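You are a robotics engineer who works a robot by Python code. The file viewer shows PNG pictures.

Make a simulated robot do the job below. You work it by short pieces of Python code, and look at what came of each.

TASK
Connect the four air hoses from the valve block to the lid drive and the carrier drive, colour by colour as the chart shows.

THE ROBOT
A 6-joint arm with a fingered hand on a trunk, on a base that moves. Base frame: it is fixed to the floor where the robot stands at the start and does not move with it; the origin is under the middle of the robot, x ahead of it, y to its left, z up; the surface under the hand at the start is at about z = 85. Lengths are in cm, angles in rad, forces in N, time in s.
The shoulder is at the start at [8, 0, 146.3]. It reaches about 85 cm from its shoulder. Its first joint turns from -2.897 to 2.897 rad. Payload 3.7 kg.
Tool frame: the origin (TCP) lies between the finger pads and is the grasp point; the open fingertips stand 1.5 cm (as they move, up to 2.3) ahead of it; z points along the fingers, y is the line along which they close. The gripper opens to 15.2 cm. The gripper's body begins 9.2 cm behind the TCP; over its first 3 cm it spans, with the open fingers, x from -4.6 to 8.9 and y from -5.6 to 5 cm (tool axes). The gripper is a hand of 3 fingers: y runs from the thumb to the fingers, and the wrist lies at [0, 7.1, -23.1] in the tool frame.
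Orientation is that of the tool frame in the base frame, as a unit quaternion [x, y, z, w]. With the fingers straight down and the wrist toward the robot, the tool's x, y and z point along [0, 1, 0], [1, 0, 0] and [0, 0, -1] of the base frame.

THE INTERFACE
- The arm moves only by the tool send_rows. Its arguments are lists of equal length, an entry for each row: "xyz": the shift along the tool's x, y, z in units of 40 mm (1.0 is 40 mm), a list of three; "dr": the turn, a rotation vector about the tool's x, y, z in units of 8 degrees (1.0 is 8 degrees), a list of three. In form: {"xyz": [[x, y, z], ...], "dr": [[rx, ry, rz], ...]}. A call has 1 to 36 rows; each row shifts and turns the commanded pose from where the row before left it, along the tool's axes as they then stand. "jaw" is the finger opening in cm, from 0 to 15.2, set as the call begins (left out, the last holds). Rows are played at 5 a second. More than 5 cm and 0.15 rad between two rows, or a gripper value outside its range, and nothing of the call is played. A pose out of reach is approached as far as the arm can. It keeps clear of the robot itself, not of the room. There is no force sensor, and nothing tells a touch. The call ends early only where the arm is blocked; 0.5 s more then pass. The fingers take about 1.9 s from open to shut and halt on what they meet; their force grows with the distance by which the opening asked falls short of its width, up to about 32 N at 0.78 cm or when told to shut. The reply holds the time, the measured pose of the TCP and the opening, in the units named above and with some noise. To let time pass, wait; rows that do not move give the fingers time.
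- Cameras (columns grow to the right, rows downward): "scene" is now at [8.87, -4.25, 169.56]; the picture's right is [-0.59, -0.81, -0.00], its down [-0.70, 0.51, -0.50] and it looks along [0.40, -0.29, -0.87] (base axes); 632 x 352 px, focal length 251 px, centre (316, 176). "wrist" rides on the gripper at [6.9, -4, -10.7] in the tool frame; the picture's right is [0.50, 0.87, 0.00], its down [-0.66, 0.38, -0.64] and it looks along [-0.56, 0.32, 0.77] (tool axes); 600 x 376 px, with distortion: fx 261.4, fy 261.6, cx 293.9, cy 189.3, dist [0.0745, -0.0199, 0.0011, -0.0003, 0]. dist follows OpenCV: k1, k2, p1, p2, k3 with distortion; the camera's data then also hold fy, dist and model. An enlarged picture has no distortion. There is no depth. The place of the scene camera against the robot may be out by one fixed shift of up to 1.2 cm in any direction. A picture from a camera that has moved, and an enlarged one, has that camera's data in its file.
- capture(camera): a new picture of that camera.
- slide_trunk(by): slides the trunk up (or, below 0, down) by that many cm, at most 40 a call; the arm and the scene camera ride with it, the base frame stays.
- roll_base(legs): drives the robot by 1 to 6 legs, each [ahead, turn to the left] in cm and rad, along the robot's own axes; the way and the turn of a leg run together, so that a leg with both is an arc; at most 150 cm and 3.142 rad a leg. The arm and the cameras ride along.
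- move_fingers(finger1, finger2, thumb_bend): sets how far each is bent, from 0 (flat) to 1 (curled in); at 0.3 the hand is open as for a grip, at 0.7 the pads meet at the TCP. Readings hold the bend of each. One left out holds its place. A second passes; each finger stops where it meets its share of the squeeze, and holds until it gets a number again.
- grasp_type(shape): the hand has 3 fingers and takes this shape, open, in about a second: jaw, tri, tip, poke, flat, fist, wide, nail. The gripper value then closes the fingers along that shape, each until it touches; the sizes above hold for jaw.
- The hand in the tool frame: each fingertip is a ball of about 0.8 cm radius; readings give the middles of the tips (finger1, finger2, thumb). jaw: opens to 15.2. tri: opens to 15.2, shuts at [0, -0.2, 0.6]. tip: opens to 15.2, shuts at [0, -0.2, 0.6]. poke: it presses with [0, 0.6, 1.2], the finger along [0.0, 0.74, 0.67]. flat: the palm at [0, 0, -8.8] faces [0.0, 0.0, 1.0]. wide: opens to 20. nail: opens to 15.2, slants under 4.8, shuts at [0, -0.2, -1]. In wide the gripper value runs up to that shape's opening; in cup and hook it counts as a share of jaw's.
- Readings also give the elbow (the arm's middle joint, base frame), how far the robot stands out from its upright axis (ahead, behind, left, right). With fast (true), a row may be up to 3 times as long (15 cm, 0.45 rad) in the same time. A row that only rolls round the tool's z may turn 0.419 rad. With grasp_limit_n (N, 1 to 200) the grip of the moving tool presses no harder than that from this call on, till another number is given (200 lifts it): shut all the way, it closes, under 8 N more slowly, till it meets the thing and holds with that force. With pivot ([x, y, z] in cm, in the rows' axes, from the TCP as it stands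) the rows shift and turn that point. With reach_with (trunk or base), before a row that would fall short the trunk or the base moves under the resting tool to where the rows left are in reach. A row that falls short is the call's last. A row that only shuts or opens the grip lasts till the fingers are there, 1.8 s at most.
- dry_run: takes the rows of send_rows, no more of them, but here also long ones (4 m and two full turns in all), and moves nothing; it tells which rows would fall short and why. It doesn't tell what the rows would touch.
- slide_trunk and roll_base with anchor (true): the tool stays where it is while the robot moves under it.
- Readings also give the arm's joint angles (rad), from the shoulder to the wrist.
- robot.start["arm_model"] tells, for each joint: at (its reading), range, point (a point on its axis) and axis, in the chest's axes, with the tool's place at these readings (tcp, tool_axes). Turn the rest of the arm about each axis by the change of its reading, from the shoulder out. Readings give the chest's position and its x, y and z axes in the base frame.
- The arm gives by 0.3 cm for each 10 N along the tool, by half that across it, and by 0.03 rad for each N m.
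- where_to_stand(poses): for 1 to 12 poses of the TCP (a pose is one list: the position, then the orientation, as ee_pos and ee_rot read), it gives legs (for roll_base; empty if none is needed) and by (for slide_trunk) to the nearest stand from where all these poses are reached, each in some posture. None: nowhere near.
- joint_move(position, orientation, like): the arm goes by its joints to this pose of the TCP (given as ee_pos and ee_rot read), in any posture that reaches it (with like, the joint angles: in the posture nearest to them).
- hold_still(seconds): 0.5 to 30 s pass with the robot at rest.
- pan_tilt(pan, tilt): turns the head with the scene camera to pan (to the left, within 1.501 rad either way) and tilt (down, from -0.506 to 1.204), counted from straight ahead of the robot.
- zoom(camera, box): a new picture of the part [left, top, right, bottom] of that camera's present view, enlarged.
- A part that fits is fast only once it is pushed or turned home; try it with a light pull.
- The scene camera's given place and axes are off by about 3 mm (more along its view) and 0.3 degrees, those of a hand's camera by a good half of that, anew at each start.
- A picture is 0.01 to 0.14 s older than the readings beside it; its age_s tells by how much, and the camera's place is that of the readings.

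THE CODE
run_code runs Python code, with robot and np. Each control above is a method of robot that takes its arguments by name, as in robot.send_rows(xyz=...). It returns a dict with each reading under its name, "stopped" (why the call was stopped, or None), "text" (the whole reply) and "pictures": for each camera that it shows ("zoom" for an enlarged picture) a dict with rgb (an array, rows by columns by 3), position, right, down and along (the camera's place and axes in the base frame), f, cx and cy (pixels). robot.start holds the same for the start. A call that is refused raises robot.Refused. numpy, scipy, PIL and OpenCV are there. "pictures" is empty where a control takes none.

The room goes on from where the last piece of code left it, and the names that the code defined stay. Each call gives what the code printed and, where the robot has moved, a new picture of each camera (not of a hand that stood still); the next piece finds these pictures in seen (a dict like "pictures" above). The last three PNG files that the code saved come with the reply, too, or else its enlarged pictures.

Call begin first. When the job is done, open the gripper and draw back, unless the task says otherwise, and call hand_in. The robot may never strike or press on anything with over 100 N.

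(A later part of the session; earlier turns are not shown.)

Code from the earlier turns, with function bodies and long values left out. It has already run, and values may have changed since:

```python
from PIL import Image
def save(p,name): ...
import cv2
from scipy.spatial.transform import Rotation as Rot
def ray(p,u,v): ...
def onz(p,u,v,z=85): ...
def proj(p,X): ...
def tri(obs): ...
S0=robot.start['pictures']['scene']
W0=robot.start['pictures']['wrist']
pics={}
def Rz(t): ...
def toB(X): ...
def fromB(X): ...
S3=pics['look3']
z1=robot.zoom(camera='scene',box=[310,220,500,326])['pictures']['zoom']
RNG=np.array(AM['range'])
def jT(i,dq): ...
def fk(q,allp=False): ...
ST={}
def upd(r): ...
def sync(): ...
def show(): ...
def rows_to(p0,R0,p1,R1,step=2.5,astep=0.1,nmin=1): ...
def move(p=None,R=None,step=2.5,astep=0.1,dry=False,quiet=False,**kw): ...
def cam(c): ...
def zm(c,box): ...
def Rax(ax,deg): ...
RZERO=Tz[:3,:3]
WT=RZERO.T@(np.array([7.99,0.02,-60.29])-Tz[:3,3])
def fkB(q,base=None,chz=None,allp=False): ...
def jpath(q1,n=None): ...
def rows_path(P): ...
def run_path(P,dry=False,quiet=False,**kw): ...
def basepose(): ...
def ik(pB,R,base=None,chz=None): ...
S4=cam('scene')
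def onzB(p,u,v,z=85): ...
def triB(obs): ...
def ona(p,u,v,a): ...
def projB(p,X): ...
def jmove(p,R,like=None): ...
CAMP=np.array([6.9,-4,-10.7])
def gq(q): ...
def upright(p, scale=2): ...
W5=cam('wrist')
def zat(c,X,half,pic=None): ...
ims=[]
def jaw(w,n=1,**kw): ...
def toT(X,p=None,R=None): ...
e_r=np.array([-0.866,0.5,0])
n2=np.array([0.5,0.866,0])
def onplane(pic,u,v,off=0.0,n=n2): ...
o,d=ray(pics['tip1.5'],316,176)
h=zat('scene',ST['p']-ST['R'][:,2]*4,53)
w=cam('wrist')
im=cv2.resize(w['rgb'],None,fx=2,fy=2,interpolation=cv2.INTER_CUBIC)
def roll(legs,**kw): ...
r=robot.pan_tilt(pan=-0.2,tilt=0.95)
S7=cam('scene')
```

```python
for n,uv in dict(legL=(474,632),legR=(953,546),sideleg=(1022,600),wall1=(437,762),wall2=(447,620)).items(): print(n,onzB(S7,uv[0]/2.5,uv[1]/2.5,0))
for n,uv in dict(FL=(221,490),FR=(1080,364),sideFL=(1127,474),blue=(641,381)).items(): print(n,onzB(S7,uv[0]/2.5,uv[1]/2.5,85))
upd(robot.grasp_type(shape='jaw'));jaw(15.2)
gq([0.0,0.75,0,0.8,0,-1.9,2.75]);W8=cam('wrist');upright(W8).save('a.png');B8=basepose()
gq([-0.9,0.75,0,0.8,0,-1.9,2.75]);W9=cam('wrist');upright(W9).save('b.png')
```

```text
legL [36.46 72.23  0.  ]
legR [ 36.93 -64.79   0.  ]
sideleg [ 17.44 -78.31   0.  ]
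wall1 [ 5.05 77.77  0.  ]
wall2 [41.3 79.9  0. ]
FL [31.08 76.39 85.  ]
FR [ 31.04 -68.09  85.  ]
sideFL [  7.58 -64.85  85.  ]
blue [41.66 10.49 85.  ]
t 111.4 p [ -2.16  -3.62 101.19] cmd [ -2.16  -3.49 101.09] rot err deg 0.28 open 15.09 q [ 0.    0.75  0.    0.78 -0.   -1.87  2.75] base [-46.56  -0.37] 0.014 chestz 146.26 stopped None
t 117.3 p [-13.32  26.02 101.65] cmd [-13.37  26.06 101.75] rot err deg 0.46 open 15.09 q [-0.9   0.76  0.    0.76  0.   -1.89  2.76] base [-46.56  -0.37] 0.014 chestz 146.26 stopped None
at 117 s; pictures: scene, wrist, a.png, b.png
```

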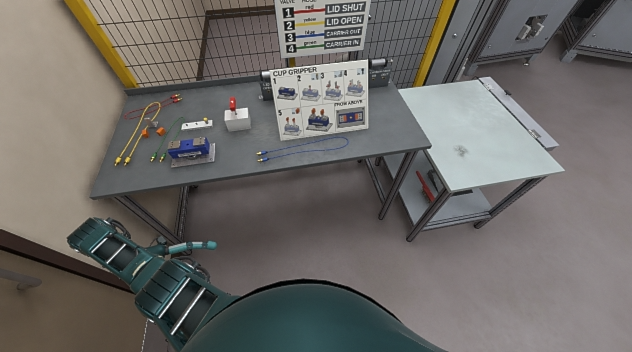

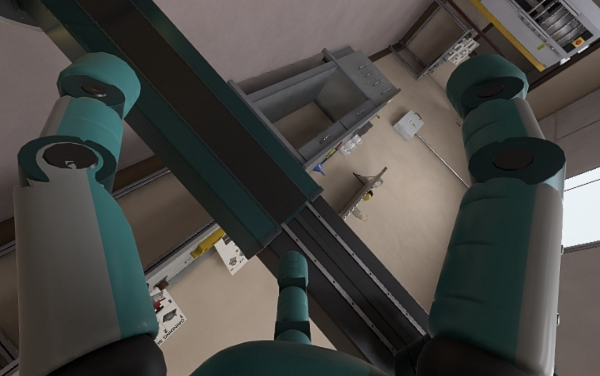

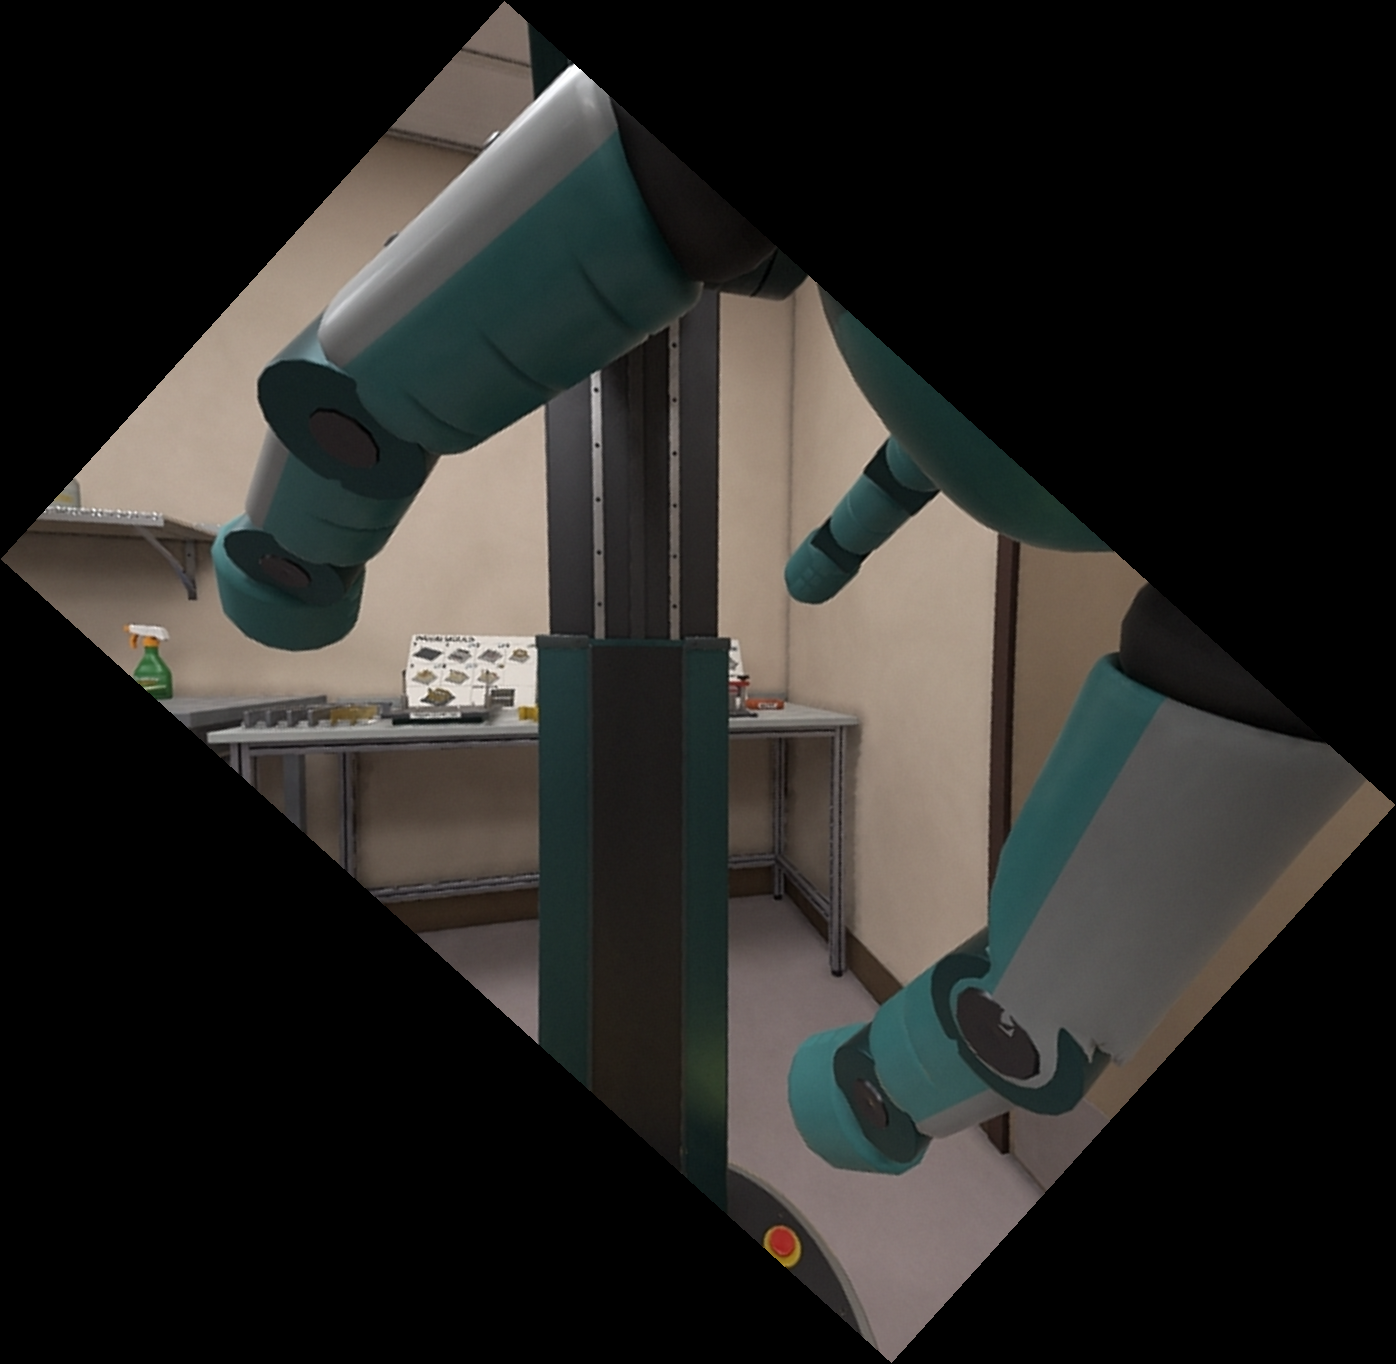

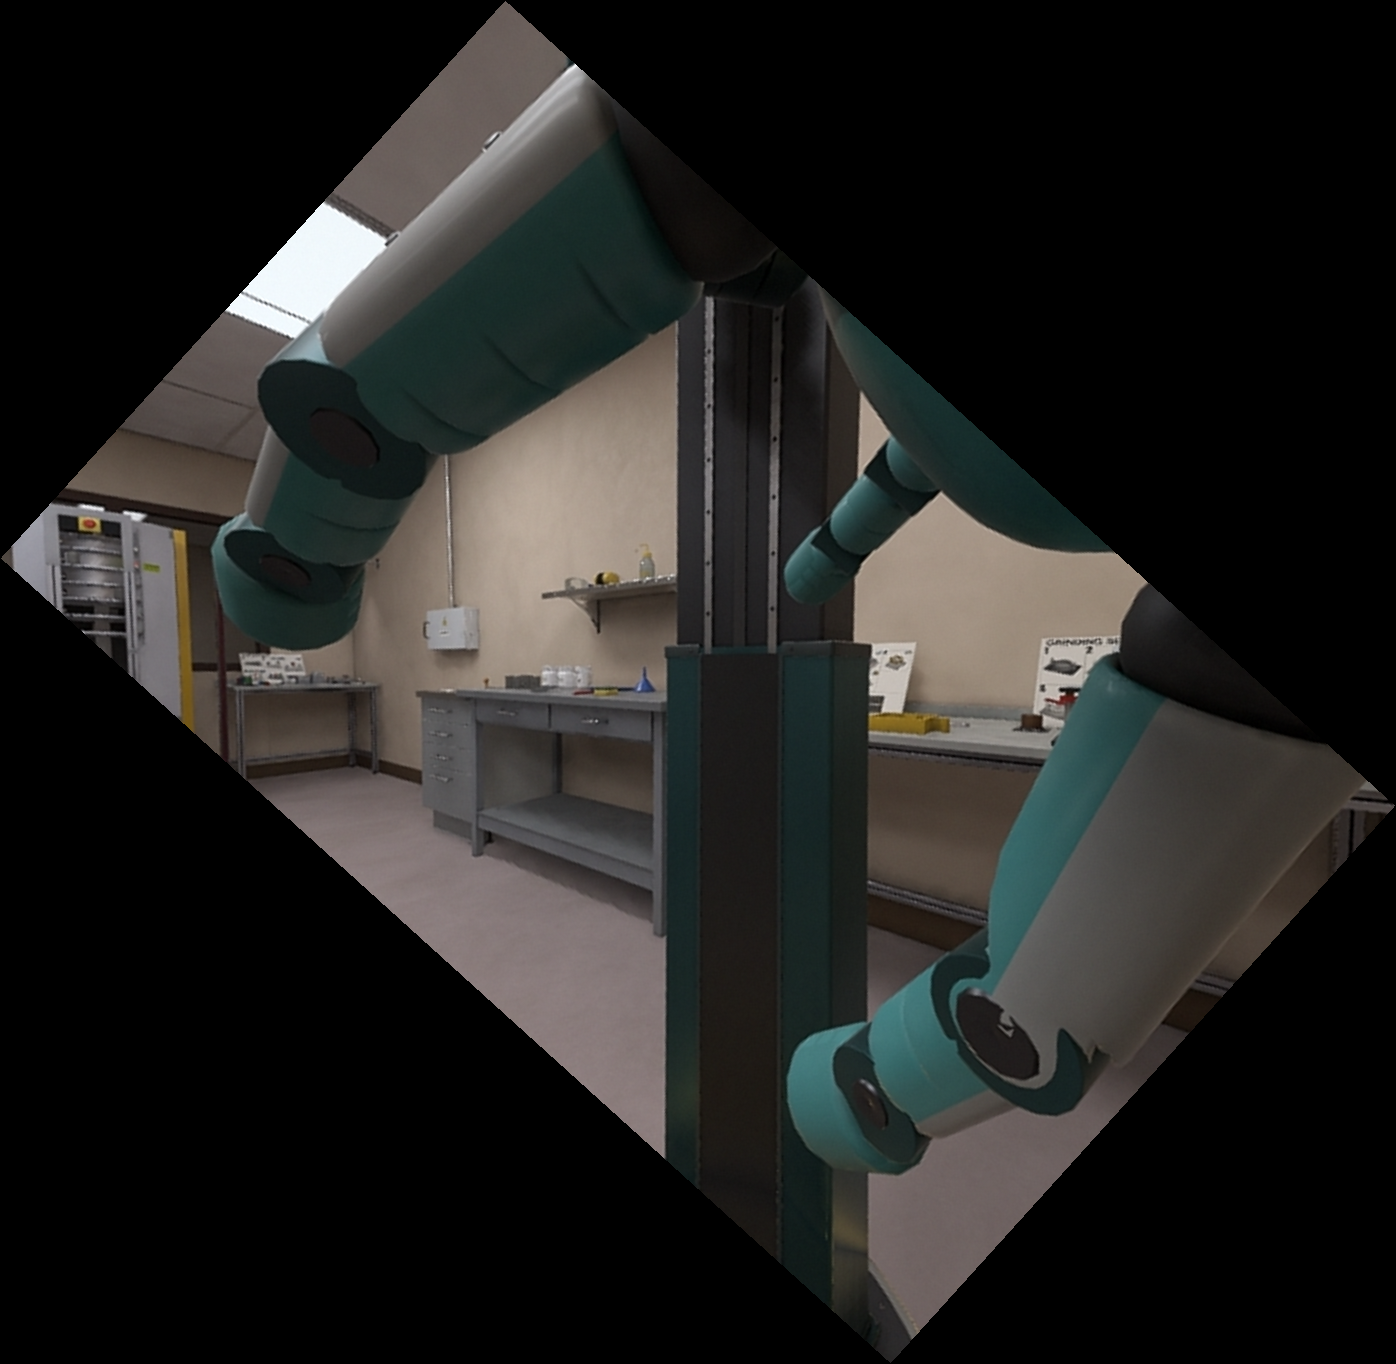

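```python
def unup(p,u,v,scale=2):
    im=upright(p,scale);ang=np.arctan2(p['right'][2],-p['down'][2])
    x=u-im.width/2;y=v-im.height/2
    xo=x*np.cos(ang)-y*np.sin(ang);yo=x*np.sin(ang)+y*np.cos(ang)
    H,Wd=p['rgb'].shape[:2]
    return xo/scale+Wd/2-0.5,yo/scale+H/2-0.5
b,z=basepose()
for n,a,c in (('right',(537,635),(666,646)),('left',(729,637),(832,641))):
    X,e=triB([(W8,*unup(W8,*a)),(W9,*unup(W9,*c))]);print(n,Rz(b[2]).T@(X-[b[0],b[1],0]),e)
o,d=ray(W9,*unup(W9,869,644));o=Rz(b[2]).T@(toB(o)-[b[0],b[1],0]);d=Rz(b[2]).T@toB(d);print(o+d*(10-o[1])/d[1])
```

```text
right [ -7.01 -11.43 105.1 ] [0.07 0.07]
left [ -6.92  11.58 105.11] [0.09 0.09]
[-21.15  10.   105.16]
at 117 s; pictures: none, as the robot has not moved
```

```python
PHI=20.
PINCH=np.array([0,0.92,0.6])
def Rp(yaw,phi=None,roll=0):
    phi=PHI if phi is None else phi
    y=np.radians(yaw);f=np.radians(phi);d=np.array([np.cos(y),np.sin(y),0]);Z=np.array([0,0,1.])
    ty=d*np.cos(f)+Z*np.sin(f);tz=d*np.sin(f)-Z*np.cos(f);R=np.array([np.cross(ty,tz),ty,tz]).T
    return Rot.from_rotvec(d*np.radians(roll)).as_matrix()@R
def tcp_for(X,R): return np.array(X,float)-R@PINCH
def seg(a,b,r,n=4): return [(*(np.array(a)+(np.array(b)-np.array(a))*s),r) for s in np.linspace(0,1,n)]
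def hand_spheres(rt=1.9,thumb='curl'):
    S=[];N=[]
    def fing(e,prof,name):
        P=[np.array([e[0]*r,e[1]*r,z]) for r,z in prof]
        for s in seg(P[0],P[1],1.3)+seg(P[1],P[2],1.25)+seg(P[2],(P[2]+P[3])/2,1.15,2)+[(*P[3],0.85)]: S.append(s);N.append(name)
    k=(rt-1.5)
    prof=[(4.0,-9.4),(5.4+0.35*k,-4.6),(3.7+0.75*k,-1.3),(rt,0.6)]
    fing((0.866,0.5),prof,'f1');fing((-0.866,0.5),prof,'f2')
    fing((0,-1),[(4.0,-9.4),(3.6,-4.6),(0,-3.7),(-2.9,-4.2)] if thumb=='curl' else prof,'th')
    for s in [(0,0,-12,4.3),(3.0,1.7,-10.8,2.4),(-3.0,1.7,-10.8,2.4),(0,-3.5,-10.8,2.4),(0,1.8,-15.5,3.6),(0,4,-19,3.8)]: S.append(s);N.append('palm')
    for s in seg((6.9,-4,-10.7),(7.8,-4.5,-12.2),2.2,2)+seg((7.8,-4.5,-12.2),(2,-1,-14),1.2): S.append(s);N.append('cam')
    return np.array(S),N
def box(a0,a1,b0,b1,z0,z1): return (np.array([a0+a1,b0+b1,z0+z1])/2,np.array([a1-a0,b1-b0,z1-z0])/2,np.eye(3))
ENV={}
ENV['table']=box(31,96,-68.5,76.5,81,85)
ang=np.degrees(np.arctan2(64-47.2,24))
ENV['card']=(np.array([55.6,-22.8,97]),np.array([0.3,21.3,14.8]),Rax('y',ang))
ENV['strut']=(np.array([58,-22.8,89]),np.array([4.0,13.5,11.5]),Rax('y',-17))
ENV['lid']=box(77,84,-8,5.2,85,95.7);ENV['lidcyl']=box(78.3,83,-9,4.5,95.6,100)
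ENV['valve']=box(77,85,-41.2,-17.4,85,95.7);ENV['valves']=box(77.6,84,-39.5,-19,95.6,99.3)
ENV['car']=box(77,84,-65,-51.3,85,95.7);ENV['carcyl']=box(78.3,83,-67,-52,95.6,100)
ENV['chart']=box(86,90,-52,-7,103,138)
ENV['fence']=box(94,97,-70,80,85,220)
ENV['wall']=box(-150,97,78,85,0,250)
ENV['key']=box(52,63,11,22,85,98)
ENV['fix']=box(39.5,50,29,49,85,92.5)
def sd(P,bx):
    c,h,R=bx;q=np.abs((P-c)@R)-h
    return np.linalg.norm(np.maximum(q,0),axis=1)+np.minimum(q.max(1),0)
def clear(p,R,q=None,base=None,chz=None,rt=1.9,skip=(),top=3):
    S,N=hand_spheres(rt);P=S[:,:3]@R.T+p;r=S[:,3]
    if q is not None:
        _,_,pts=fkB(q,base,chz,True)
        A=np.array(seg(pts[1],pts[2],6,8)+seg(pts[2],pts[4],4.5,9));P=np.vstack([P,A[:,:3]]);r=np.r_[r,A[:,3]];N=N+['upper']*8+['fore']*9
    out=[]
    for k,bx in ENV.items():
        if k in skip: continue
        d=sd(P,bx)-r;i=d.argmin();out.append((round(float(d[i]),2),k,N[i]))
    return sorted(out)[:top]
for phi in (15,20,25,30):
  for a in (75,71.5):
    R=Rp(0,phi);p=tcp_for([a,-32,90.5],R)
    for base in ((15,-25,0),(22,-25,0)):
        qs=ik(p,R,base,147.5)
        print(phi,a,base,[ (np.round(q,2).tolist(),clear(p,R,q,base,147.5)) for q in qs[:1]])
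```

```text
15 75 (15, -25, 0) []
15 75 (22, -25, 0) [([0.16, 0.5, 0.0, 1.05, -0.07, -1.97, -0.17], [(0.2, 'valve', 'f1'), (0.86, 'valves', 'f1'), (2.84, 'card', 'fore')])]
15 71.5 (15, -25, 0) [([0.14, 0.65, 0.0, 0.76, -0.06, -1.84, -0.15], [(0.96, 'card', 'cam'), (2.18, 'strut', 'cam'), (3.7, 'valve', 'f1')])]
15 71.5 (22, -25, 0) []
20 75 (15, -25, 0) [([0.14, 0.75, 0.0, 0.57, -0.05, -1.66, -0.14], [(0.38, 'valve', 'f1'), (1.34, 'valves', 'f1'), (3.11, 'card', 'palm')])]
20 75 (22, -25, 0) [([0.16, 0.42, 0.0, 1.18, -0.06, -1.94, -0.17], [(0.38, 'valve', 'f1'), (1.34, 'valves', 'f1'), (2.17, 'card', 'fore')])]
20 71.5 (15, -25, 0) [([0.15, 0.55, 0.0, 0.94, -0.05, -1.84, -0.16], [(-0.29, 'card', 'palm'), (1.07, 'strut', 'cam'), (3.88, 'valve', 'f1')])]
20 71.5 (22, -25, 0) [([0.18, 0.3, 0.0, 1.36, -0.07, -2.01, -0.19], [(-0.29, 'card', 'palm'), (1.07, 'strut', 'cam'), (3.88, 'valve', 'f1')])]
25 75 (15, -25, 0) [([0.15, 0.62, 0.0, 0.8, -0.04, -1.68, -0.15], [(0.57, 'valve', 'f1'), (1.41, 'card', 'palm'), (1.72, 'valves', 'f1')])]
25 75 (22, -25, 0) [([0.17, 0.35, 0.0, 1.28, -0.05, -1.88, -0.18], [(0.57, 'valve', 'f1'), (1.25, 'card', 'fore'), (1.72, 'valves', 'f1')])]
25 71.5 (15, -25, 0) [([0.16, 0.47, 0.0, 1.08, -0.04, -1.81, -0.16], [(-2.02, 'card', 'palm'), (0.0, 'strut', 'cam'), (4.07, 'valve', 'f1')])]
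25 71.5 (22, -25, 0) [([0.19, 0.23, 0.0, 1.45, -0.05, -1.94, -0.2], [(-2.02, 'card', 'palm'), (0.0, 'strut', 'cam'), (4.07, 'valve', 'f1')])]
30 75 (15, -25, 0) [([0.15, 0.53, 0.0, 0.95, -0.03, -1.66, -0.15], [(-0.27, 'card', 'palm'), (0.76, 'valve', 'f1'), (2.11, 'valves', 'f1')])]
30 75 (22, -25, 0) [([0.18, 0.28, 0.0, 1.36, -0.03, -1.81, -0.19], [(-0.27, 'card', 'palm'), (0.76, 'valve', 'f1'), (2.11, 'valves', 'f1')])]
30 71.5 (15, -25, 0) [([0.17, 0.4, 0.0, 1.18, -0.03, -1.75, -0.17], [(-3.73, 'card', 'palm'), (-1.01, 'strut', 'cam'), (4.26, 'valve', 'f1')])]
30 71.5 (22, -25, 0) [([0.2, 0.17, 0.0, 1.52, -0.04, -1.86, -0.21], [(-3.73, 'card', 'palm'), (-1.01, 'strut', 'cam'), (4.26, 'valve', 'f1')])]
at 117 s; pictures: none, as the robot has not moved
```

```python
PHI=17.
R=Rp(0,25);base=(15,-10,0)
p=tcp_for([70,-20,120],R);qs=ik(p,R,base,147.5);print(qs)
qv=qs[0]
gq([-0.2,0.9,0,0.9,0,-1.8,1.5]);gq(qv)
print(clear(ST['p'],ST['R'],ST['q']))
```

```text
[]
Traceback (most recent call last):
  File "code23", line 5, in <module>
    qv=qs[0]
       ~~^^^
IndexError: list index out of range
at 117 s; pictures: none, as the robot has not moved
```

```python
for a0 in (0,5,10,15):
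  for phi in (17,25,35):
    for z in (112,116,120):
        R=Rp(0,phi);base=(a0,-10,0);p=tcp_for([72,-20,z],R);qs=ik(p,R,base,147.5)
        if qs: print(a0,phi,z,np.round(qs[0],2),clear(p,R,qs[0],base,147.5,rt=8,top=1),p+R@CAMP)
```

```text
0 25 120 [ 0.17  1.34  0.    0.4  -0.05 -1.99 -0.18] [(10.33, 'chart', 'f1')] [ 62.77 -13.1  128.16]
0 35 112 [ 0.18  0.98  0.    0.87 -0.02 -1.93 -0.18] [(3.31, 'card', 'th')] [ 61.49 -13.1  118.43]
at 117 s; pictures: none, as the robot has not moved
```

```python
HS={}
def fast_fk(q,base,chz):
    c,s=np.cos,np.sin
    def RZ(t): return np.array([[c(t),-s(t),0],[s(t),c(t),0],[0,0,1]])
    def RY(t): return np.array([[c(t),0,s(t)],[0,1,0],[-s(t),0,c(t)]])
    Rc=RZ(base[2]);sh=np.array([base[0],base[1],chz])+Rc@np.array([7.99,0.02,0.01])
    R1=Rc@RZ(-q[0]);R2=R1@RY(-q[1]);el=sh+R2@np.array([3.5,0,-34.13]);R3=R1@RY(-q[1]-q[3]);wr=el+R3@np.array([-3.5,0,-26.17])
    R=R3@RZ(-q[4])@RY(-q[5])@RZ(-q[6])@RZERO
    return wr-R@WT,R,sh,el,wr,el+R3@np.array([-3.5,0,-6])
LO=RNG[:,0]+0.04;HI=RNG[:,1]-0.04;LO[3]=0.45;HI[5]=-0.25;LO[2]=HI[2]=0;LO[0]=-1.9;HI[0]=1.9
OPT=dict(rt=1.9,thumb='curl',plug=False,skip=())
def body(q,base,chz):
    key=(OPT['rt'],OPT['thumb'],OPT['plug'],PHI)
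    if key not in HS:
        S,N=hand_spheres(OPT['rt'],OPT['thumb'])
        if OPT['plug']:
            d=np.array([0,np.cos(np.radians(PHI)),np.sin(np.radians(PHI))])
            for s,r in ((3.2,0.3),(2.5,0.3),(1.4,0.9),(0,0.8),(-1.2,0.6)): S=np.vstack([S,[*(PINCH+d*s),r]]);N=N+['plug']
        HS[key]=(S,N+['upper']*6+['fore']*8)
    S,N=HS[key];p,R,sh,el,wr,f0=fast_fk(q,base,chz)
    P=np.vstack([S[:,:3]@R.T+p,np.linspace(sh,el,6),np.linspace(f0,wr,8)])
    return P,np.r_[S[:,3],[6]*6,[4.5]*8],N
def qclear(q,base=None,chz=None,top=0):
    if base is None: base,chz=basepose()
    P,r,N=body(q,base,chz)
    E=[(k,b) for k,b in ENV.items() if k not in OPT['skip']]
    c=np.array([b[0] for k,b in E]);h=np.array([b[1] for k,b in E]);Rm=np.array([b[2] for k,b in E])
    qq=np.abs(np.einsum('epi,eij->epj',P[None]-c[:,None],Rm))-h[:,None]
    d=np.linalg.norm(np.maximum(qq,0),axis=2)+np.minimum(qq.max(2),0)-r[None]
    # own column
    Pc=(P[:-14]-[base[0],base[1],0])@Rz(base[2]);dc=(sd(Pc,box(-22,-6,-12,12,0,200))-r[:-14]).min()-3
    if top: return sorted([(round(float(d[i].min()),2),E[i][0],N[d[i].argmin()]) for i in range(len(E))]+[(round(float(dc),2),'col','')])[:top]
    return min(d.min(),dc)
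WQ=np.array([60,60,0,45,20,25,12.])
def edge_ok(q0,q1,base,chz,m):
    n=int(np.ceil((np.abs(q1-q0)*WQ).sum()/1.0))+1
    i=0
    while i<=n:
        c=qclear(q0+(q1-q0)*i/n,base,chz)
        if c<m: return False
        i+=max(1,int(c-m))
    return True
def plan(q0,q1,base=None,chz=None,m=3.0,iters=3000,seed=0):
    if base is None: base,chz=basepose()
    m=min(m,qclear(q0,base,chz)-0.05,qclear(q1,base,chz)-0.05)
    if edge_ok(q0,q1,base,chz,m): return [q0,q1]
    rng=np.random.default_rng(seed);Ta=[(q0,-1)];Tb=[(q1,-1)];sw=False
    lo=np.maximum(LO,np.minimum(q0,q1)-0.8);hi=np.minimum(HI,np.maximum(q0,q1)+0.8)
    def ext(T,q):
        Q=np.array([t[0] for t in T]);d=np.linalg.norm((Q-q)*WQ,axis=1);i=d.argmin()
        qn=q if d[i]<8 else Q[i]+(q-Q[i])*8/d[i]
        if edge_ok(Q[i],qn,base,chz,m): T.append((qn,i));return 2 if d[i]<8 else 1
        return 0
    for it in range(iters):
        if ext(Ta,rng.uniform(lo,hi)):
            while True:
                s=ext(Tb,Ta[-1][0])
                if s!=1: break
            if s==2:
                def tr(T):
                    o=[];i=len(T)-1
                    while i>=0: o.append(T[i][0]);i=T[i][1]
                    return o
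                P=tr(Ta)[::-1]+tr(Tb)[1:]
                if sw: P=P[::-1]
                for k in range(150):
                    if len(P)<3: break
                    i,j=sorted(rng.choice(len(P),2,replace=False))
                    if j-i>1 and edge_ok(P[i],P[j],base,chz,m): P=P[:i+1]+P[j:]
                return P
        Ta,Tb=Tb,Ta;sw=not sw
    return None
def run_q(Q,end=None,speed=2.5,aspeed=0.12,**kw):
    base,chz=basepose()
    qs=[Q[0]]
    for a,b in zip(Q[:-1],Q[1:]):
        fine=[fast_fk(a+(b-a)*s,base,chz) for s in np.linspace(0,1,21)]
        L=max(np.linalg.norm(x[0]-y[0]) for x,y in zip(fine[:-1],fine[1:]))*20;A=max(Rot.from_matrix(x[1].T@y[1]).magnitude() for x,y in zip(fine[:-1],fine[1:]))*20
        n=int(max(1,np.ceil(L/speed),np.ceil(A/aspeed),np.ceil(np.abs(b-a).max()/aspeed)))
        qs+=[a+(b-a)*s for s in np.linspace(0,1,n+1)[1:]]
    P=[list(fast_fk(q,base,chz)[:2]) for q in qs]
    dp=ST['cp']-P[0][0];dR=Rot.from_matrix(P[0][1].T@ST['cR']).as_rotvec();n=len(P)-1
    for i in range(n+1):
        w=1-i/n;P[i]=(P[i][0]+dp*w,P[i][1]@Rot.from_rotvec(dR*w).as_matrix())
    run_path(P,**kw)
def best_q(p,R,base=None,chz=None,near=None):
    near=ST['q'] if near is None else near
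    qs=[q for q in ik(p,R,base,chz) if np.all(q>=LO-0.02) and np.all(q<=HI+0.02)]
    return min(qs,key=lambda q:np.abs(q-near).sum()) if qs else None
def goto(p,R,m=3.0,**kw):
    q=best_q(p,R);assert q is not None,'no ik'
    Q=plan(ST['q'],q,m=m);assert Q is not None,'no plan'
    run_q(Q,**kw);print(qclear(ST['q'],top=2))
CAMR=np.array([[0.50,0.87,0],[-0.66,0.38,-0.64],[-0.56,0.32,0.77]]).T
def view_q(campos,target,base=None,chz=None,m=4,n=400,tol=18,near=None):
    if base is None: base,chz=basepose()
    near=ST['q'] if near is None else near
    rng=np.random.default_rng(1);best=None
    d=np.array(target,float)-campos;d/=np.linalg.norm(d)
    for i in range(n):
        pix=np.array([rng.uniform(-1,1)*np.tan(np.radians(tol)),rng.uniform(-0.5,-0.05),1]);v=CAMR@pix;v/=np.linalg.norm(v)
        R0=Rot.align_vectors([d],[v])[0].as_matrix();R=Rot.from_rotvec(d*rng.uniform(-np.pi,np.pi)).as_matrix()@R0
        p=np.array(campos)-R@CAMP;q=best_q(p,R,base,chz,near)
        if q is None: continue
        c=qclear(q,base,chz)
        if c<m: continue
        cost=np.abs(q-near).sum()-0.1*min(c,8)
        if best is None or cost<best[0]: best=(cost,q,c)
    return best
print(fast_fk(ST['q'],*basepose())[0],ST['p'])
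OPT.update(rt=8.4,thumb='open')
for cp,tg in (([66,-12,120],[77,-25,90.5]),([66,-40,120],[77,-30,90.5]),([62,-52,112],[77,-55,90.5]),([60,10,108],[77,-2,90.5])):
    print(view_q(np.array(cp,float),tg,(15,-15,0),147.5,m=3))
```

```text
[-13.29  26.   101.65] [-13.32  26.02 101.65]
None
(np.float64(7.137203277506289), array([ 0.26,  0.76,  0.  ,  1.2 , -0.58, -1.8 , -2.43]), np.float64(3.1664023375346564))
(np.float64(5.795768465388135), array([ 1.09,  0.63,  0.  ,  0.73,  1.14, -1.45,  0.25]), np.float64(4.351269699410408))
None
at 117 s; pictures: none, as the robot has not moved
```

```python
qc=np.array([0.0,0.85,0,1.35,0,-1.8,2.4])
print(fast_fk(qc,(15,-15,0),147)[0],qclear(qc,(15,-15,0),147,top=3))
Q=plan(ST['q'],qc);print(Q);run_q(Q)
def drive(a,b,h=0.0,back=False,**kw):
    (a0,b0,h0),_=basepose();d=np.hypot(a-a0,b-b0);t=np.arctan2(b-b0,a-a0)
    w=lambda t:(t+np.pi)%(2*np.pi)-np.pi
    if back: t=w(t+np.pi);d=-d
    return roll([[0,w(t-h0)],[d,0],[0,w(h-t)]],**kw)
r=drive(12,-15)
upd(robot.slide_trunk(by=1.5));sync();show()
r=robot.pan_tilt(pan=0,tilt=0.95)
```

```text
[ 76.41 -21.33 116.53] [(-2.62, 'chart', 'cam'), (5.38, 'fence', 'cam'), (7.06, 'card', 'f2')]
[array([-0.9 ,  0.76,  0.  ,  0.76,  0.  , -1.89,  2.76]), array([ 0.  ,  0.85,  0.  ,  1.35,  0.  , -1.8 ,  2.4 ])]
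t 122.1 p [ 15.19  -6.29 115.94] cmd [ 15.29  -6.03 115.79] rot err deg 0.1 open 15.09 q [ 0.01  0.85  0.    1.35  0.   -1.8   2.4 ] base [-46.56  -0.37] 0.014 chestz 146.36 stopped None
t 135.1 p [ 72.36 -21.28 115.86] cmd [ 72.36 -21.28 115.86] rot err deg 0.0 open 15.01 q [ 0.    0.85  0.    1.34 -0.   -1.8   2.4 ] base [ 11.22 -14.5 ] 0.003 chestz 146.24 stopped None
chest ((np.float64(11.016639271093775), np.float64(-14.900475132377304), np.float64(0.0014044991172194043)), np.float64(146.24)) stands out [73.5, 26.8, 30.4, 30.4]
t 136.1 p [ 72.66 -21.25 117.32] cmd [ 72.66 -21.25 117.32] rot err deg 0.0 open 15.01 q [ 0.    0.85  0.    1.34 -0.   -1.8   2.4 ] base [ 11.22 -14.5 ] 0.003 chestz 147.69 stopped None
at 137 s; pictures: scene, wrist
```

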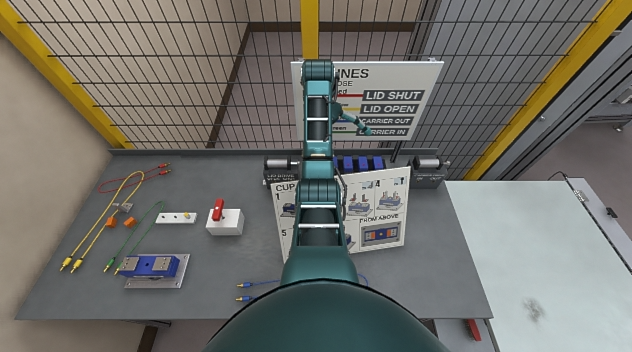

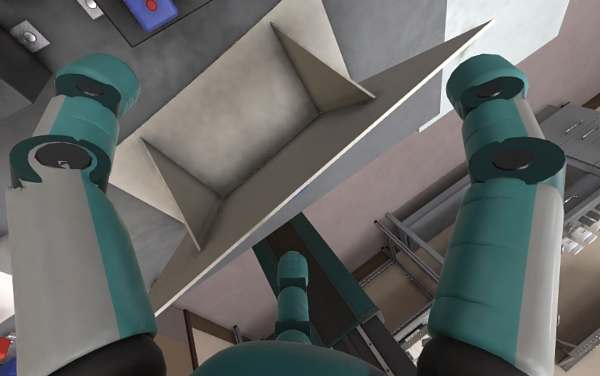

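```python
print(ST['r']['bend'],ST['r']['fingertips'])
for f in ST['r']['fingertips']: print(ST['p']+ST['R']@np.array(f))
S10=cam('scene');W10=cam('wrist')
z=zm('scene',[255,150,455,275]);save(z,'a.png');Z10=z
print(toB(S10['position']))
```

```text
[0.3, 0.3, 0.31] [[7.32, 4.21, 0.61], [-7.3, 4.22, 0.61], [-0.02, -8.42, 0.6]]
[ 73.92 -29.08 120.28]
[ 64.78 -18.32 116.48]
[ 79.03 -17.14 113.59]
[ 22.   -14.83 171.82]
at 137 s; pictures: a.png
```

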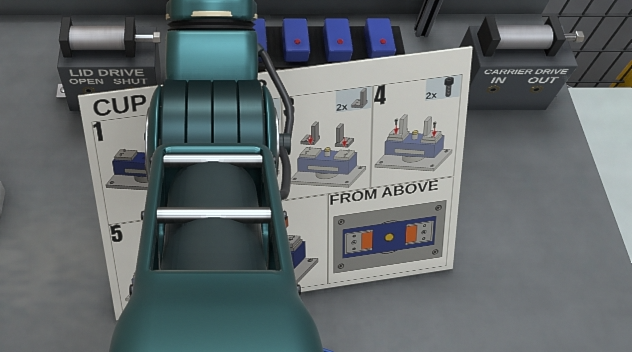

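```python
print('BL',onzB(Z10,117,320,85.3),'BR',onzB(Z10,453,268,85.3))
print('TR',triB([(Z10,472,46),(W10,495,19)]))
print('TL',onzB(Z10,79,93,109))
print('old BL',onzB(S4,306,246,85.3),'old BR',onzB(S4,421,228,85.3))
print('old TL',onzB(S4,296,166,109),'old TR',onzB(S4,428,151,109))
print('old TR tri',triB([(S4,428,151),(S7,920/2.5,152/2.5)]),triB([(z1,522,154),(W5,*unup(W5,820,633))]))
print('foot',onzB(W10,322,0,85.3),onzB(W10,350,68,85.3), onzB(W10,271,22,85.3),onzB(W10,140,138,85.3))
print('lid BL',onzB(Z10,69,110),'car BL',onzB(Z10,470,109),'car BR',onzB(Z10,548,109))
```

```text
BL [47.33 -4.01 85.3 ] BR [ 53.85 -45.8   85.3 ]
TR (array([ 68.48, -43.07, 111.6 ]), array([0.32, 0.32]))
TL [ 64.32  -1.09 109.  ]
old BL [46.66 -0.64 85.3 ] old BR [ 47.61 -44.01  85.3 ]
old TL [ 64.07  -0.14 109.  ] old TR [ 64.48 -45.42 109.  ]
old TR tri (array([ 63.18, -43.97, 110.16]), array([0.47, 0.47])) (array([ 61.57, -43.55, 108.31]), array([2.53, 2.53]))
foot [ 68.83 -42.81  85.3 ] [ 56.91 -45.15  85.3 ] [ 70.07 -34.14  85.3 ] [66.3  -9.03 85.3 ]
lid BL [77.5  5.3 85. ] car BL [ 77.8  -53.17  85.  ] car BR [ 77.82 -64.55  85.  ]
at 137 s; pictures: none, as the robot has not moved
```

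```python
print('chart TR',triB([(S10,444.5,62),(S4,438,43),(S0,553,11),(S3,468,160)]))
print('chart TL',triB([(S10,291,62),(S4,305,53),(S3,342.5,160)]))
print('chart BR',triB([(S10,421,141),(S4,414,118),(S0,484,99),(S3,445,227)]))
print('chart BL',triB([(S7,703/2.5,140/2.5),(S4,309,131),(S0,371,90),(W0,599-806/2.5,375-205/2.5),(W5,*unup(W5,508,792))]))
Image.fromarray(S4['rgb'][30:260,260:470]).resize((1260,1380),Image.LANCZOS).save('a.png')
Image.fromarray(W10['rgb']).resize((1500,940),Image.LANCZOS).save('b.png')
```

```text
chart TR (array([ 89.93, -51.09, 132.85]), array([0.15, 0.36, 0.25, 0.06]))
chart TL (array([ 91.76,  -7.28, 131.81]), array([0.21, 0.29, 0.13]))
chart BR (array([ 98.24, -58.04,  93.71]), array([2.2 , 1.2 , 1.74, 0.75]))
chart BL (array([ 90.25,  -7.68, 100.29]), array([0.67, 0.23, 0.26, 0.47, 0.56]))
at 137 s; pictures: a.png, b.png
```

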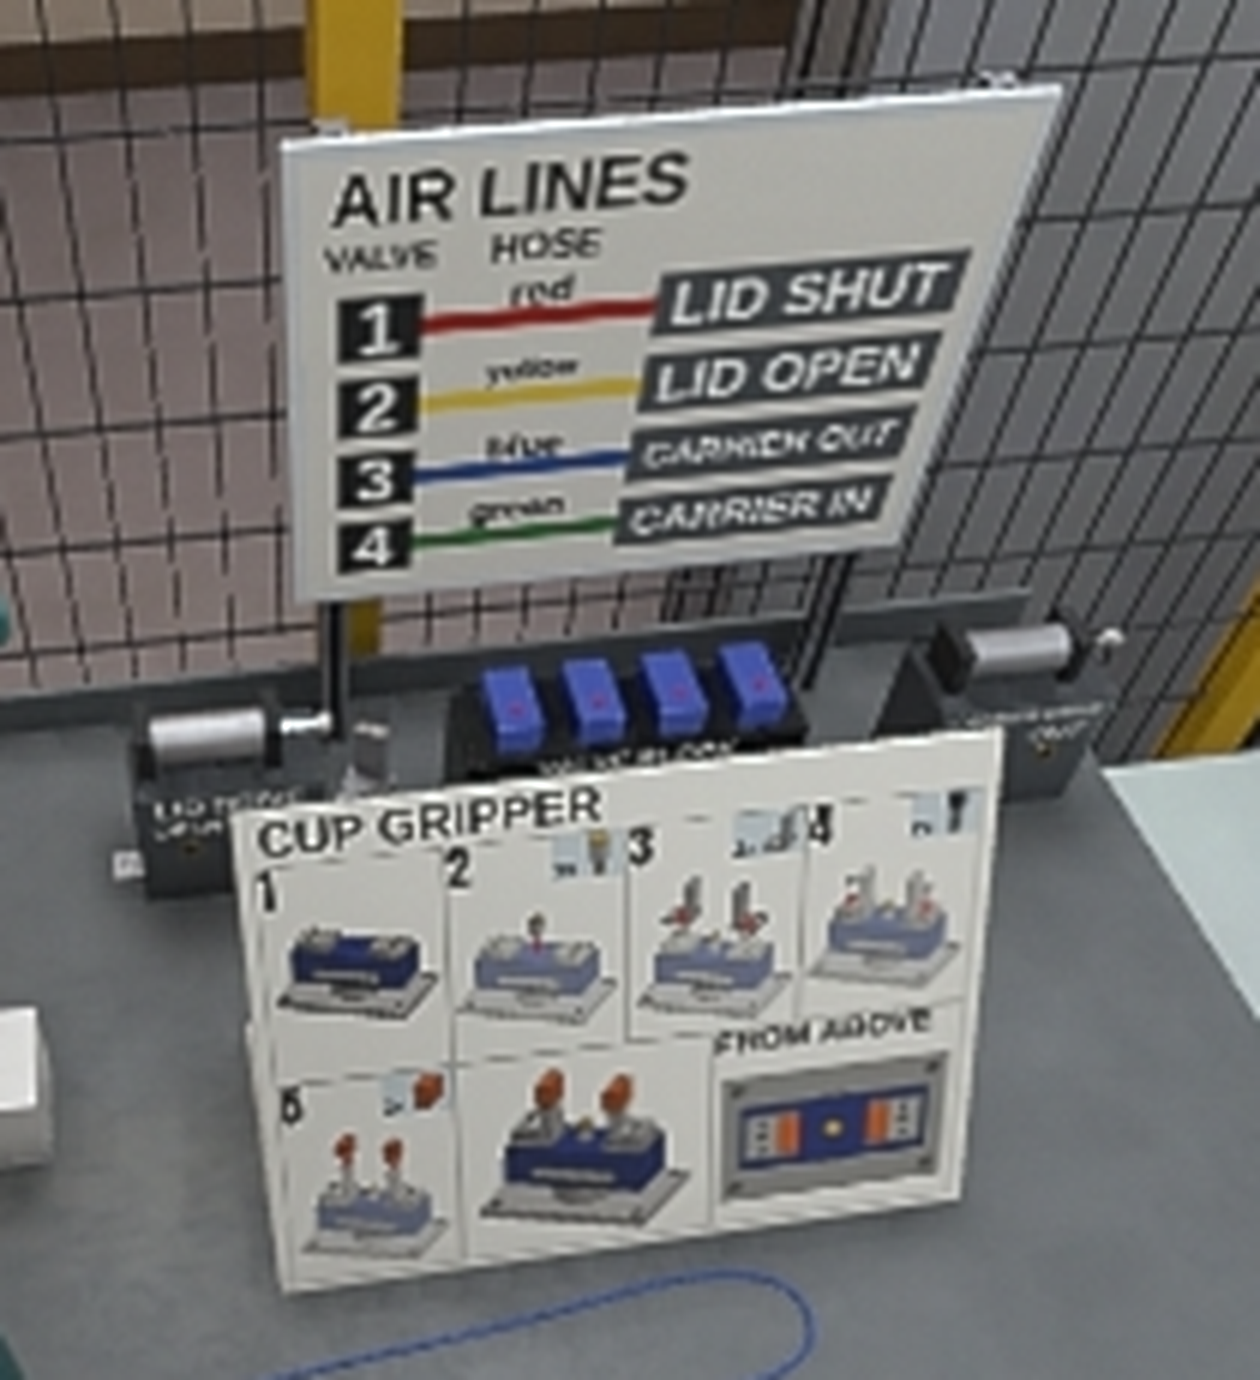

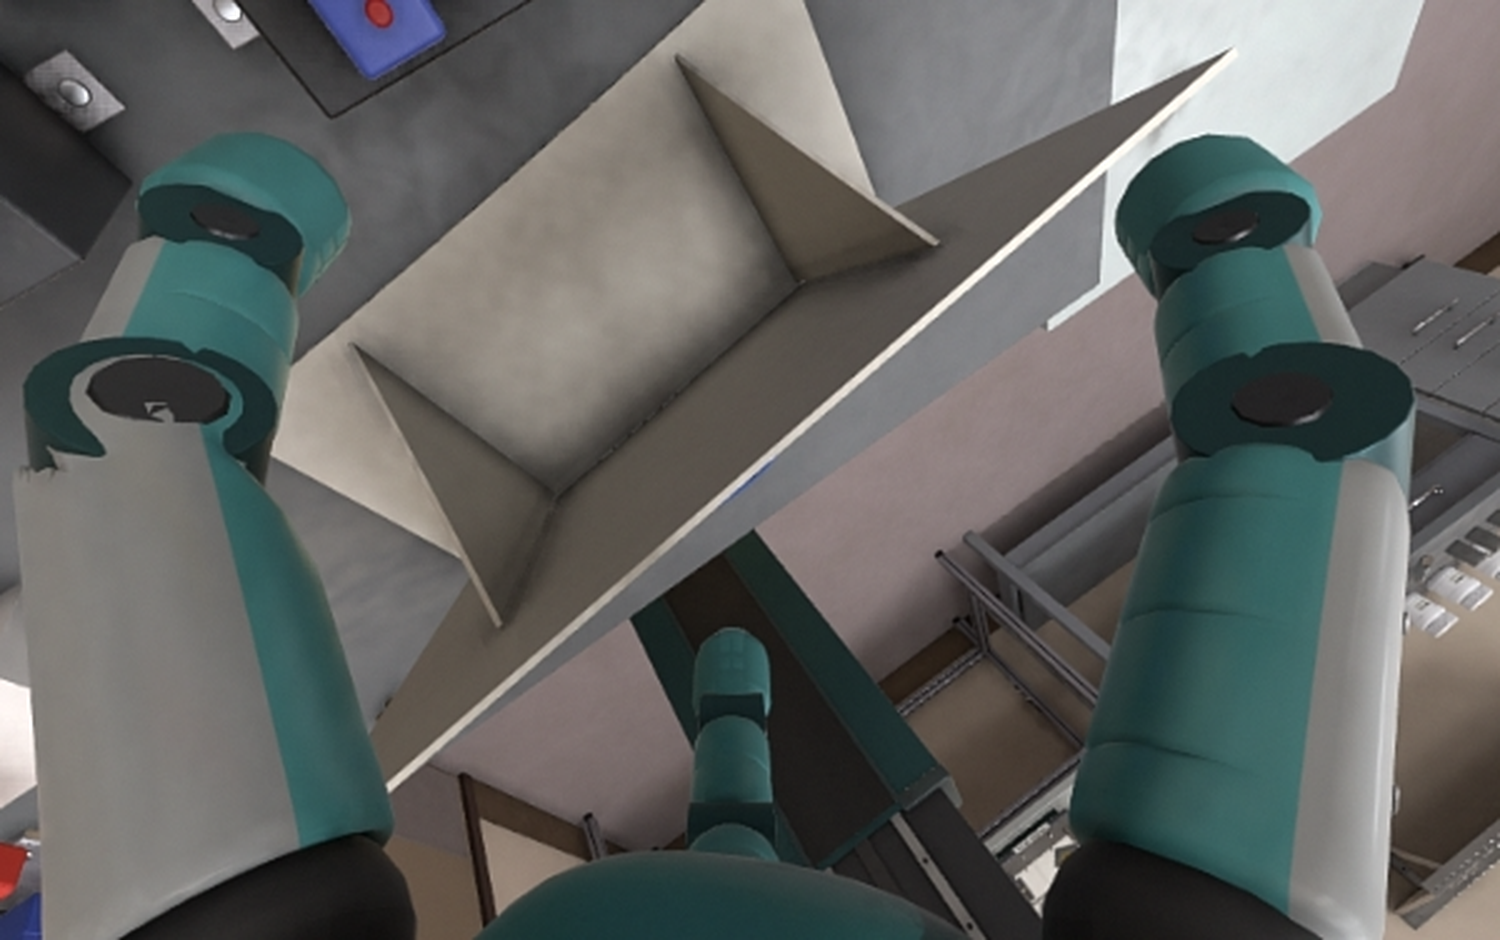

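```python
def set_card(a,b,yaw):
    Rc=Rz(np.radians(yaw));o=np.array([a,b,85.])
    ENV['card']=(o+Rc@np.array([7.5,0,13.2]),np.array([0.3,21.4,15.2]),Rc@Rax('y',30))
    ENV['strut']=(o+Rc@np.array([10.5,0,6]),np.array([4.0,13.5,12]),Rc@Rax('y',-19))
set_card(50.3,-24.7,8.5)
ENV['chart']=box(89.3,93,-52,-7,85,134)
ENV['fix']=box(39.5,50,29,49,85,92.5)
S=S10
for n,uv in dict(keyFL=(209,235),keyFR=(241,235),fixFL=(124,288),fixFR=(179,288),fixBR=(189,253),plateFL=(155,223),plateFR=(195,223),or1=(112,225),or2=(130,223),brk=(125,211)).items(): print(n,onzB(S,*uv))
print('key top',triB([(S10,206,207),(S7,560/2.5,273/2.5)]),triB([(S10,219,199),(S7,580/2.5,240/2.5)]))
OPT.update(rt=8.4,thumb='open')
print(qclear(ST['q'],top=3))
R=Rp(90);p=tcp_for([39,9,100],R);q=best_q(p,R);print(q,qclear(q,top=3))
Q=plan(ST['q'],q,m=4);print(np.array(Q))
```

```text
keyFL [57.61 24.25 85.  ]
keyFR [57.64 12.59 85.  ]
fixFL [39.57 47.16 85.  ]
fixFR [39.61 29.42 85.  ]
fixBR [50.99 29.57 85.  ]
plateFL [62.31 45.71 85.  ]
plateFR [62.34 30.69 85.  ]
or1 [61.46 61.46 85.  ]
or2 [62.29 55.09 85.  ]
brk [67.31 59.21 85.  ]
key top (array([64.45, 23.54, 92.98]), array([0.73, 0.73])) (array([64.44, 17.61, 99.14]), array([0.09, 0.09]))
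[(4.04, 'card', 'f2'), (4.58, 'chart', 'cam'), (9.28, 'fence', 'cam')]
Traceback (most recent call last):
  File "code30", line 14, in <module>
    R=Rp(90);p=tcp_for([39,9,100],R);q=best_q(p,R);print(q,qclear(q,top=3))
                                                           ~~~~~~^^^^^^^^^
  File "code25", line 26, in qclear
    P,r,N=body(q,base,chz)
          ~~~~^^^^^^^^^^^^
  File "code25", line 21, in body
    S,N=HS[key];p,R,sh,el,wr,f0=fast_fk(q,base,chz)
                                ~~~~~~~^^^^^^^^^^^^
  File "code25", line 8, in fast_fk
    R1=Rc@RZ(-q[0]);R2=R1@RY(-q[1]);el=sh+R2@np.array([3.5,0,-34.13]);R3=R1@RY(-q[1]-q[3]);wr=el+R3@np.array([-3.5,0,-26.17])
              ~^^^
TypeError: 'NoneType' object is not subscriptable
at 137 s; pictures: none, as the robot has not moved
```

```python
ENV['key']=box(57.3,68.5,12.3,24.5,85,93.3);ENV['keyh']=box(57,66.5,16.3,19.5,93,100)
ENV['fix']=box(39.3,51,29,49,85,93)
def margin(q):
    m=np.minimum(q-LO,HI-q);m[2]=9;return m.min()
def stands(poses,A=range(-10,35,4),Bs=range(-34,42,4),chz=147.6,h=0,top=8,minc=-1):
    out=[]
    for a in A:
        for b in Bs:
            ms=[];near=None
            for p,R in poses:
                qs=ik(p,R,(a,b,h),chz)
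                qs=[q for q in qs if margin(q)>-0.02]
                if not qs: ms=None;break
                q=max(qs,key=margin);ms.append(margin(q))
            if ms: out.append((round(float(min(ms)),2),a,b))
    return sorted(out)[::-1][:top]
def PP(X,yaw,phi=None,roll=0):
    R=Rp(yaw,phi,roll);return tcp_for(X,R),R
print(stands([PP([40.5,7.4,85.8],90),PP([40.5,7.4,100],90)]))
print(stands([PP([73,-32,90.5],0),PP([75.3,-32,90.5],0),PP([73,-32,101],0,28)]))
print(stands([PP([73,-32,90.5],0),PP([75.3,-32,90.5],0),PP([73,-60,90.5],0),PP([75.3,-60,90.5],0)]))
print(stands([PP([73,-26,90.5],0),PP([75.3,-26,90.5],0),PP([73,2,90.5],0),PP([75.3,2,90.5],0)]))
print('yel',stands([PP([49,68,85.8],180),PP([49,68,100],180)]))
print('grn',stands([PP([49,53,85.8],180),PP([49,53,100],180)]))
print('red',stands([PP([85,50.5,85.8],-65),PP([85,50.5,100],-65)]))
```

```text
[(0.34, 2, 38), (0.31, -2, 34), (0.3, 6, 38), (0.29, -6, 30), (0.28, 10, 38), (0.27, 14, 38), (0.27, 2, 34), (0.24, 6, 34)]
[]
[]
[(-0.0, 22, -10), (-0.0, 22, -14)]
yel [(0.34, 10, 38), (0.31, 14, 34), (0.29, 18, 30), (0.27, 14, 38), (0.24, 18, 34), (0.22, 26, 26), (0.22, 22, 30), (0.21, 18, 38)]
grn [(0.35, 10, 22), (0.34, 6, 30), (0.33, 6, 26), (0.32, 14, 18), (0.31, 10, 26), (0.29, 10, 30), (0.28, 14, 22), (0.28, 10, 34)]
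red [(0.09, 34, 34), (0.03, 34, 38)]
at 137 s; pictures: none, as the robot has not moved
```

```python
OPT.update(rt=1.9,thumb='curl',plug=False)
for ca in (47.2,43,38):
  set_card(ca,-22.4,0)
  for phi in (20,25,30):
    for a0 in (10,12,14,16,18):
        res=[]
        for X,ph in (([72.5,-32,90.5],phi),([75.3,-32,90.5],phi),([72.5,-32,100],phi+8)):
            p,R=PP(X,0,ph);q=best_q(p,R,(a0,-28,0),147.6)
            res.append(None if q is None else (round(q[3],2),round(q[5],2),[c for c in qclear(q,(a0,-28,0),147.6,top=5) if c[1] in('card','strut')][:1]))
        if res[0] and res[1]: print(ca,phi,a0,str(res).replace('np.float64',''))
set_card(50.3,-24.7,8.5)
```

```text
47.2 20 16 [((0.96), (-1.85), [(-0.57, 'card', 'fore')]), ((0.7), (-1.73), [(1.01, 'card', 'fore')]), None]
47.2 20 18 [((1.1), (-1.91), [(-1.08, 'card', 'fore')]), ((0.9), (-1.82), [(-0.04, 'card', 'fore')]), None]
47.2 25 14 [((0.96), (-1.75), [(-1.01, 'card', 'fore')]), ((0.69), (-1.63), [(0.27, 'card', 'fore')]), None]
47.2 25 16 [((1.1), (-1.81), [(-1.36, 'card', 'fore')]), ((0.89), (-1.73), [(-0.55, 'card', 'fore')]), None]
47.2 25 18 [((1.22), (-1.86), [(-1.63, 'card', 'fore')]), ((1.04), (-1.79), [(-1.12, 'card', 'fore')]), None]
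47.2 30 12 [((0.94), (-1.65), [(-1.46, 'card', 'fore')]), ((0.66), (-1.52), [(-0.49, 'card', 'fore')]), ((1.46), (-1.91), [(-2.11, 'card', 'palm')])]
47.2 30 14 [((1.08), (-1.71), [(-1.63, 'card', 'fore')]), ((0.87), (-1.62), [(-1.05, 'card', 'fore')]), ((1.56), (-1.95), [(-2.11, 'card', 'palm')])]
47.2 30 16 [((1.2), (-1.76), [(-1.76, 'card', 'fore')]), ((1.03), (-1.69), [(-1.44, 'card', 'fore')]), ((1.65), (-1.98), [(-2.11, 'card', 'palm')])]
47.2 30 18 [((1.31), (-1.79), [(-1.86, 'card', 'fore')]), ((1.15), (-1.74), [(-1.72, 'card', 'fore')]), None]
43 20 16 [((0.96), (-1.85), [(-0.3, 'card', 'fore')]), ((0.7), (-1.73), [(1.63, 'card', 'fore')]), None]
43 20 18 [((1.1), (-1.91), [(-0.97, 'card', 'fore')]), ((0.9), (-1.82), [(0.29, 'card', 'fore')]), None]
43 25 14 [((0.96), (-1.75), [(-0.45, 'card', 'fore')]), ((0.69), (-1.63), [(1.12, 'card', 'fore')]), None]
43 25 16 [((1.1), (-1.81), [(-1.04, 'card', 'fore')]), ((0.89), (-1.73), [(0.05, 'card', 'fore')]), None]
43 25 18 [((1.22), (-1.86), [(-1.54, 'card', 'fore')]), ((1.04), (-1.79), [(-0.68, 'card', 'fore')]), None]
43 30 12 [((0.94), (-1.65), [(-1.09, 'card', 'fore')]), ((0.66), (-1.52), [(0.64, 'card', 'fore')]), ((1.46), (-1.91), [(1.65, 'card', 'palm')])]
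43 30 14 [((1.08), (-1.71), [(-1.6, 'card', 'fore')]), ((0.87), (-1.62), [(-0.47, 'card', 'fore')]), ((1.56), (-1.95), [(1.65, 'card', 'palm')])]
43 30 16 [((1.2), (-1.76), [(-2.01, 'card', 'fore')]), ((1.03), (-1.69), [(-1.24, 'card', 'fore')]), ((1.65), (-1.98), [(1.65, 'card', 'palm')])]
43 30 18 [((1.31), (-1.79), [(-2.34, 'card', 'fore')]), ((1.15), (-1.74), [(-1.83, 'card', 'fore')]), None]
38 20 16 [((0.96), (-1.85), [(-0.01, 'card', 'fore')]), ((0.7), (-1.73), [(2.64, 'card', 'fore')]), None]
38 20 18 [((1.1), (-1.91), [(-1.03, 'card', 'fore')]), ((0.9), (-1.82), [(0.77, 'card', 'fore')]), None]
38 25 14 [((0.96), (-1.75), [(-0.26, 'card', 'fore')]), ((0.69), (-1.63), [(2.08, 'card', 'fore')]), None]
38 25 16 [((1.1), (-1.81), [(-1.1, 'card', 'fore')]), ((0.89), (-1.73), [(0.45, 'card', 'fore')]), None]
38 25 18 [((1.22), (-1.86), [(-1.75, 'card', 'fore')]), ((1.04), (-1.79), [(-0.69, 'card', 'fore')]), None]
38 30 12 [((0.94), (-1.65), [(-0.45, 'card', 'fore')]), ((0.66), (-1.52), [(1.61, 'card', 'fore')]), ((1.46), (-1.91), [(2.97, 'card', 'fore')])]
38 30 14 [((1.08), (-1.71), [(-1.21, 'card', 'fore')]), ((0.87), (-1.62), [(0.2, 'card', 'fore')]), ((1.56), (-1.95), [(2.49, 'card', 'fore')])]
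38 30 16 [((1.2), (-1.76), [(-1.84, 'card', 'fore')]), ((1.03), (-1.69), [(-0.74, 'card', 'fore')]), ((1.65), (-1.98), [(2.04, 'card', 'fore')])]
38 30 18 [((1.31), (-1.79), [(-2.34, 'card', 'fore')]), ((1.15), (-1.74), [(-1.56, 'card', 'fore')]), None]
at 137 s; pictures: none, as the robot has not moved
```

```python
r=robot.pan_tilt(pan=-0.9,tilt=0.95);S11=cam('scene')
Image.fromarray(S11['rgb']).resize((1580,880),Image.LANCZOS).save('a.png')
```

```text
at 139 s; pictures: scene, wrist, a.png
```

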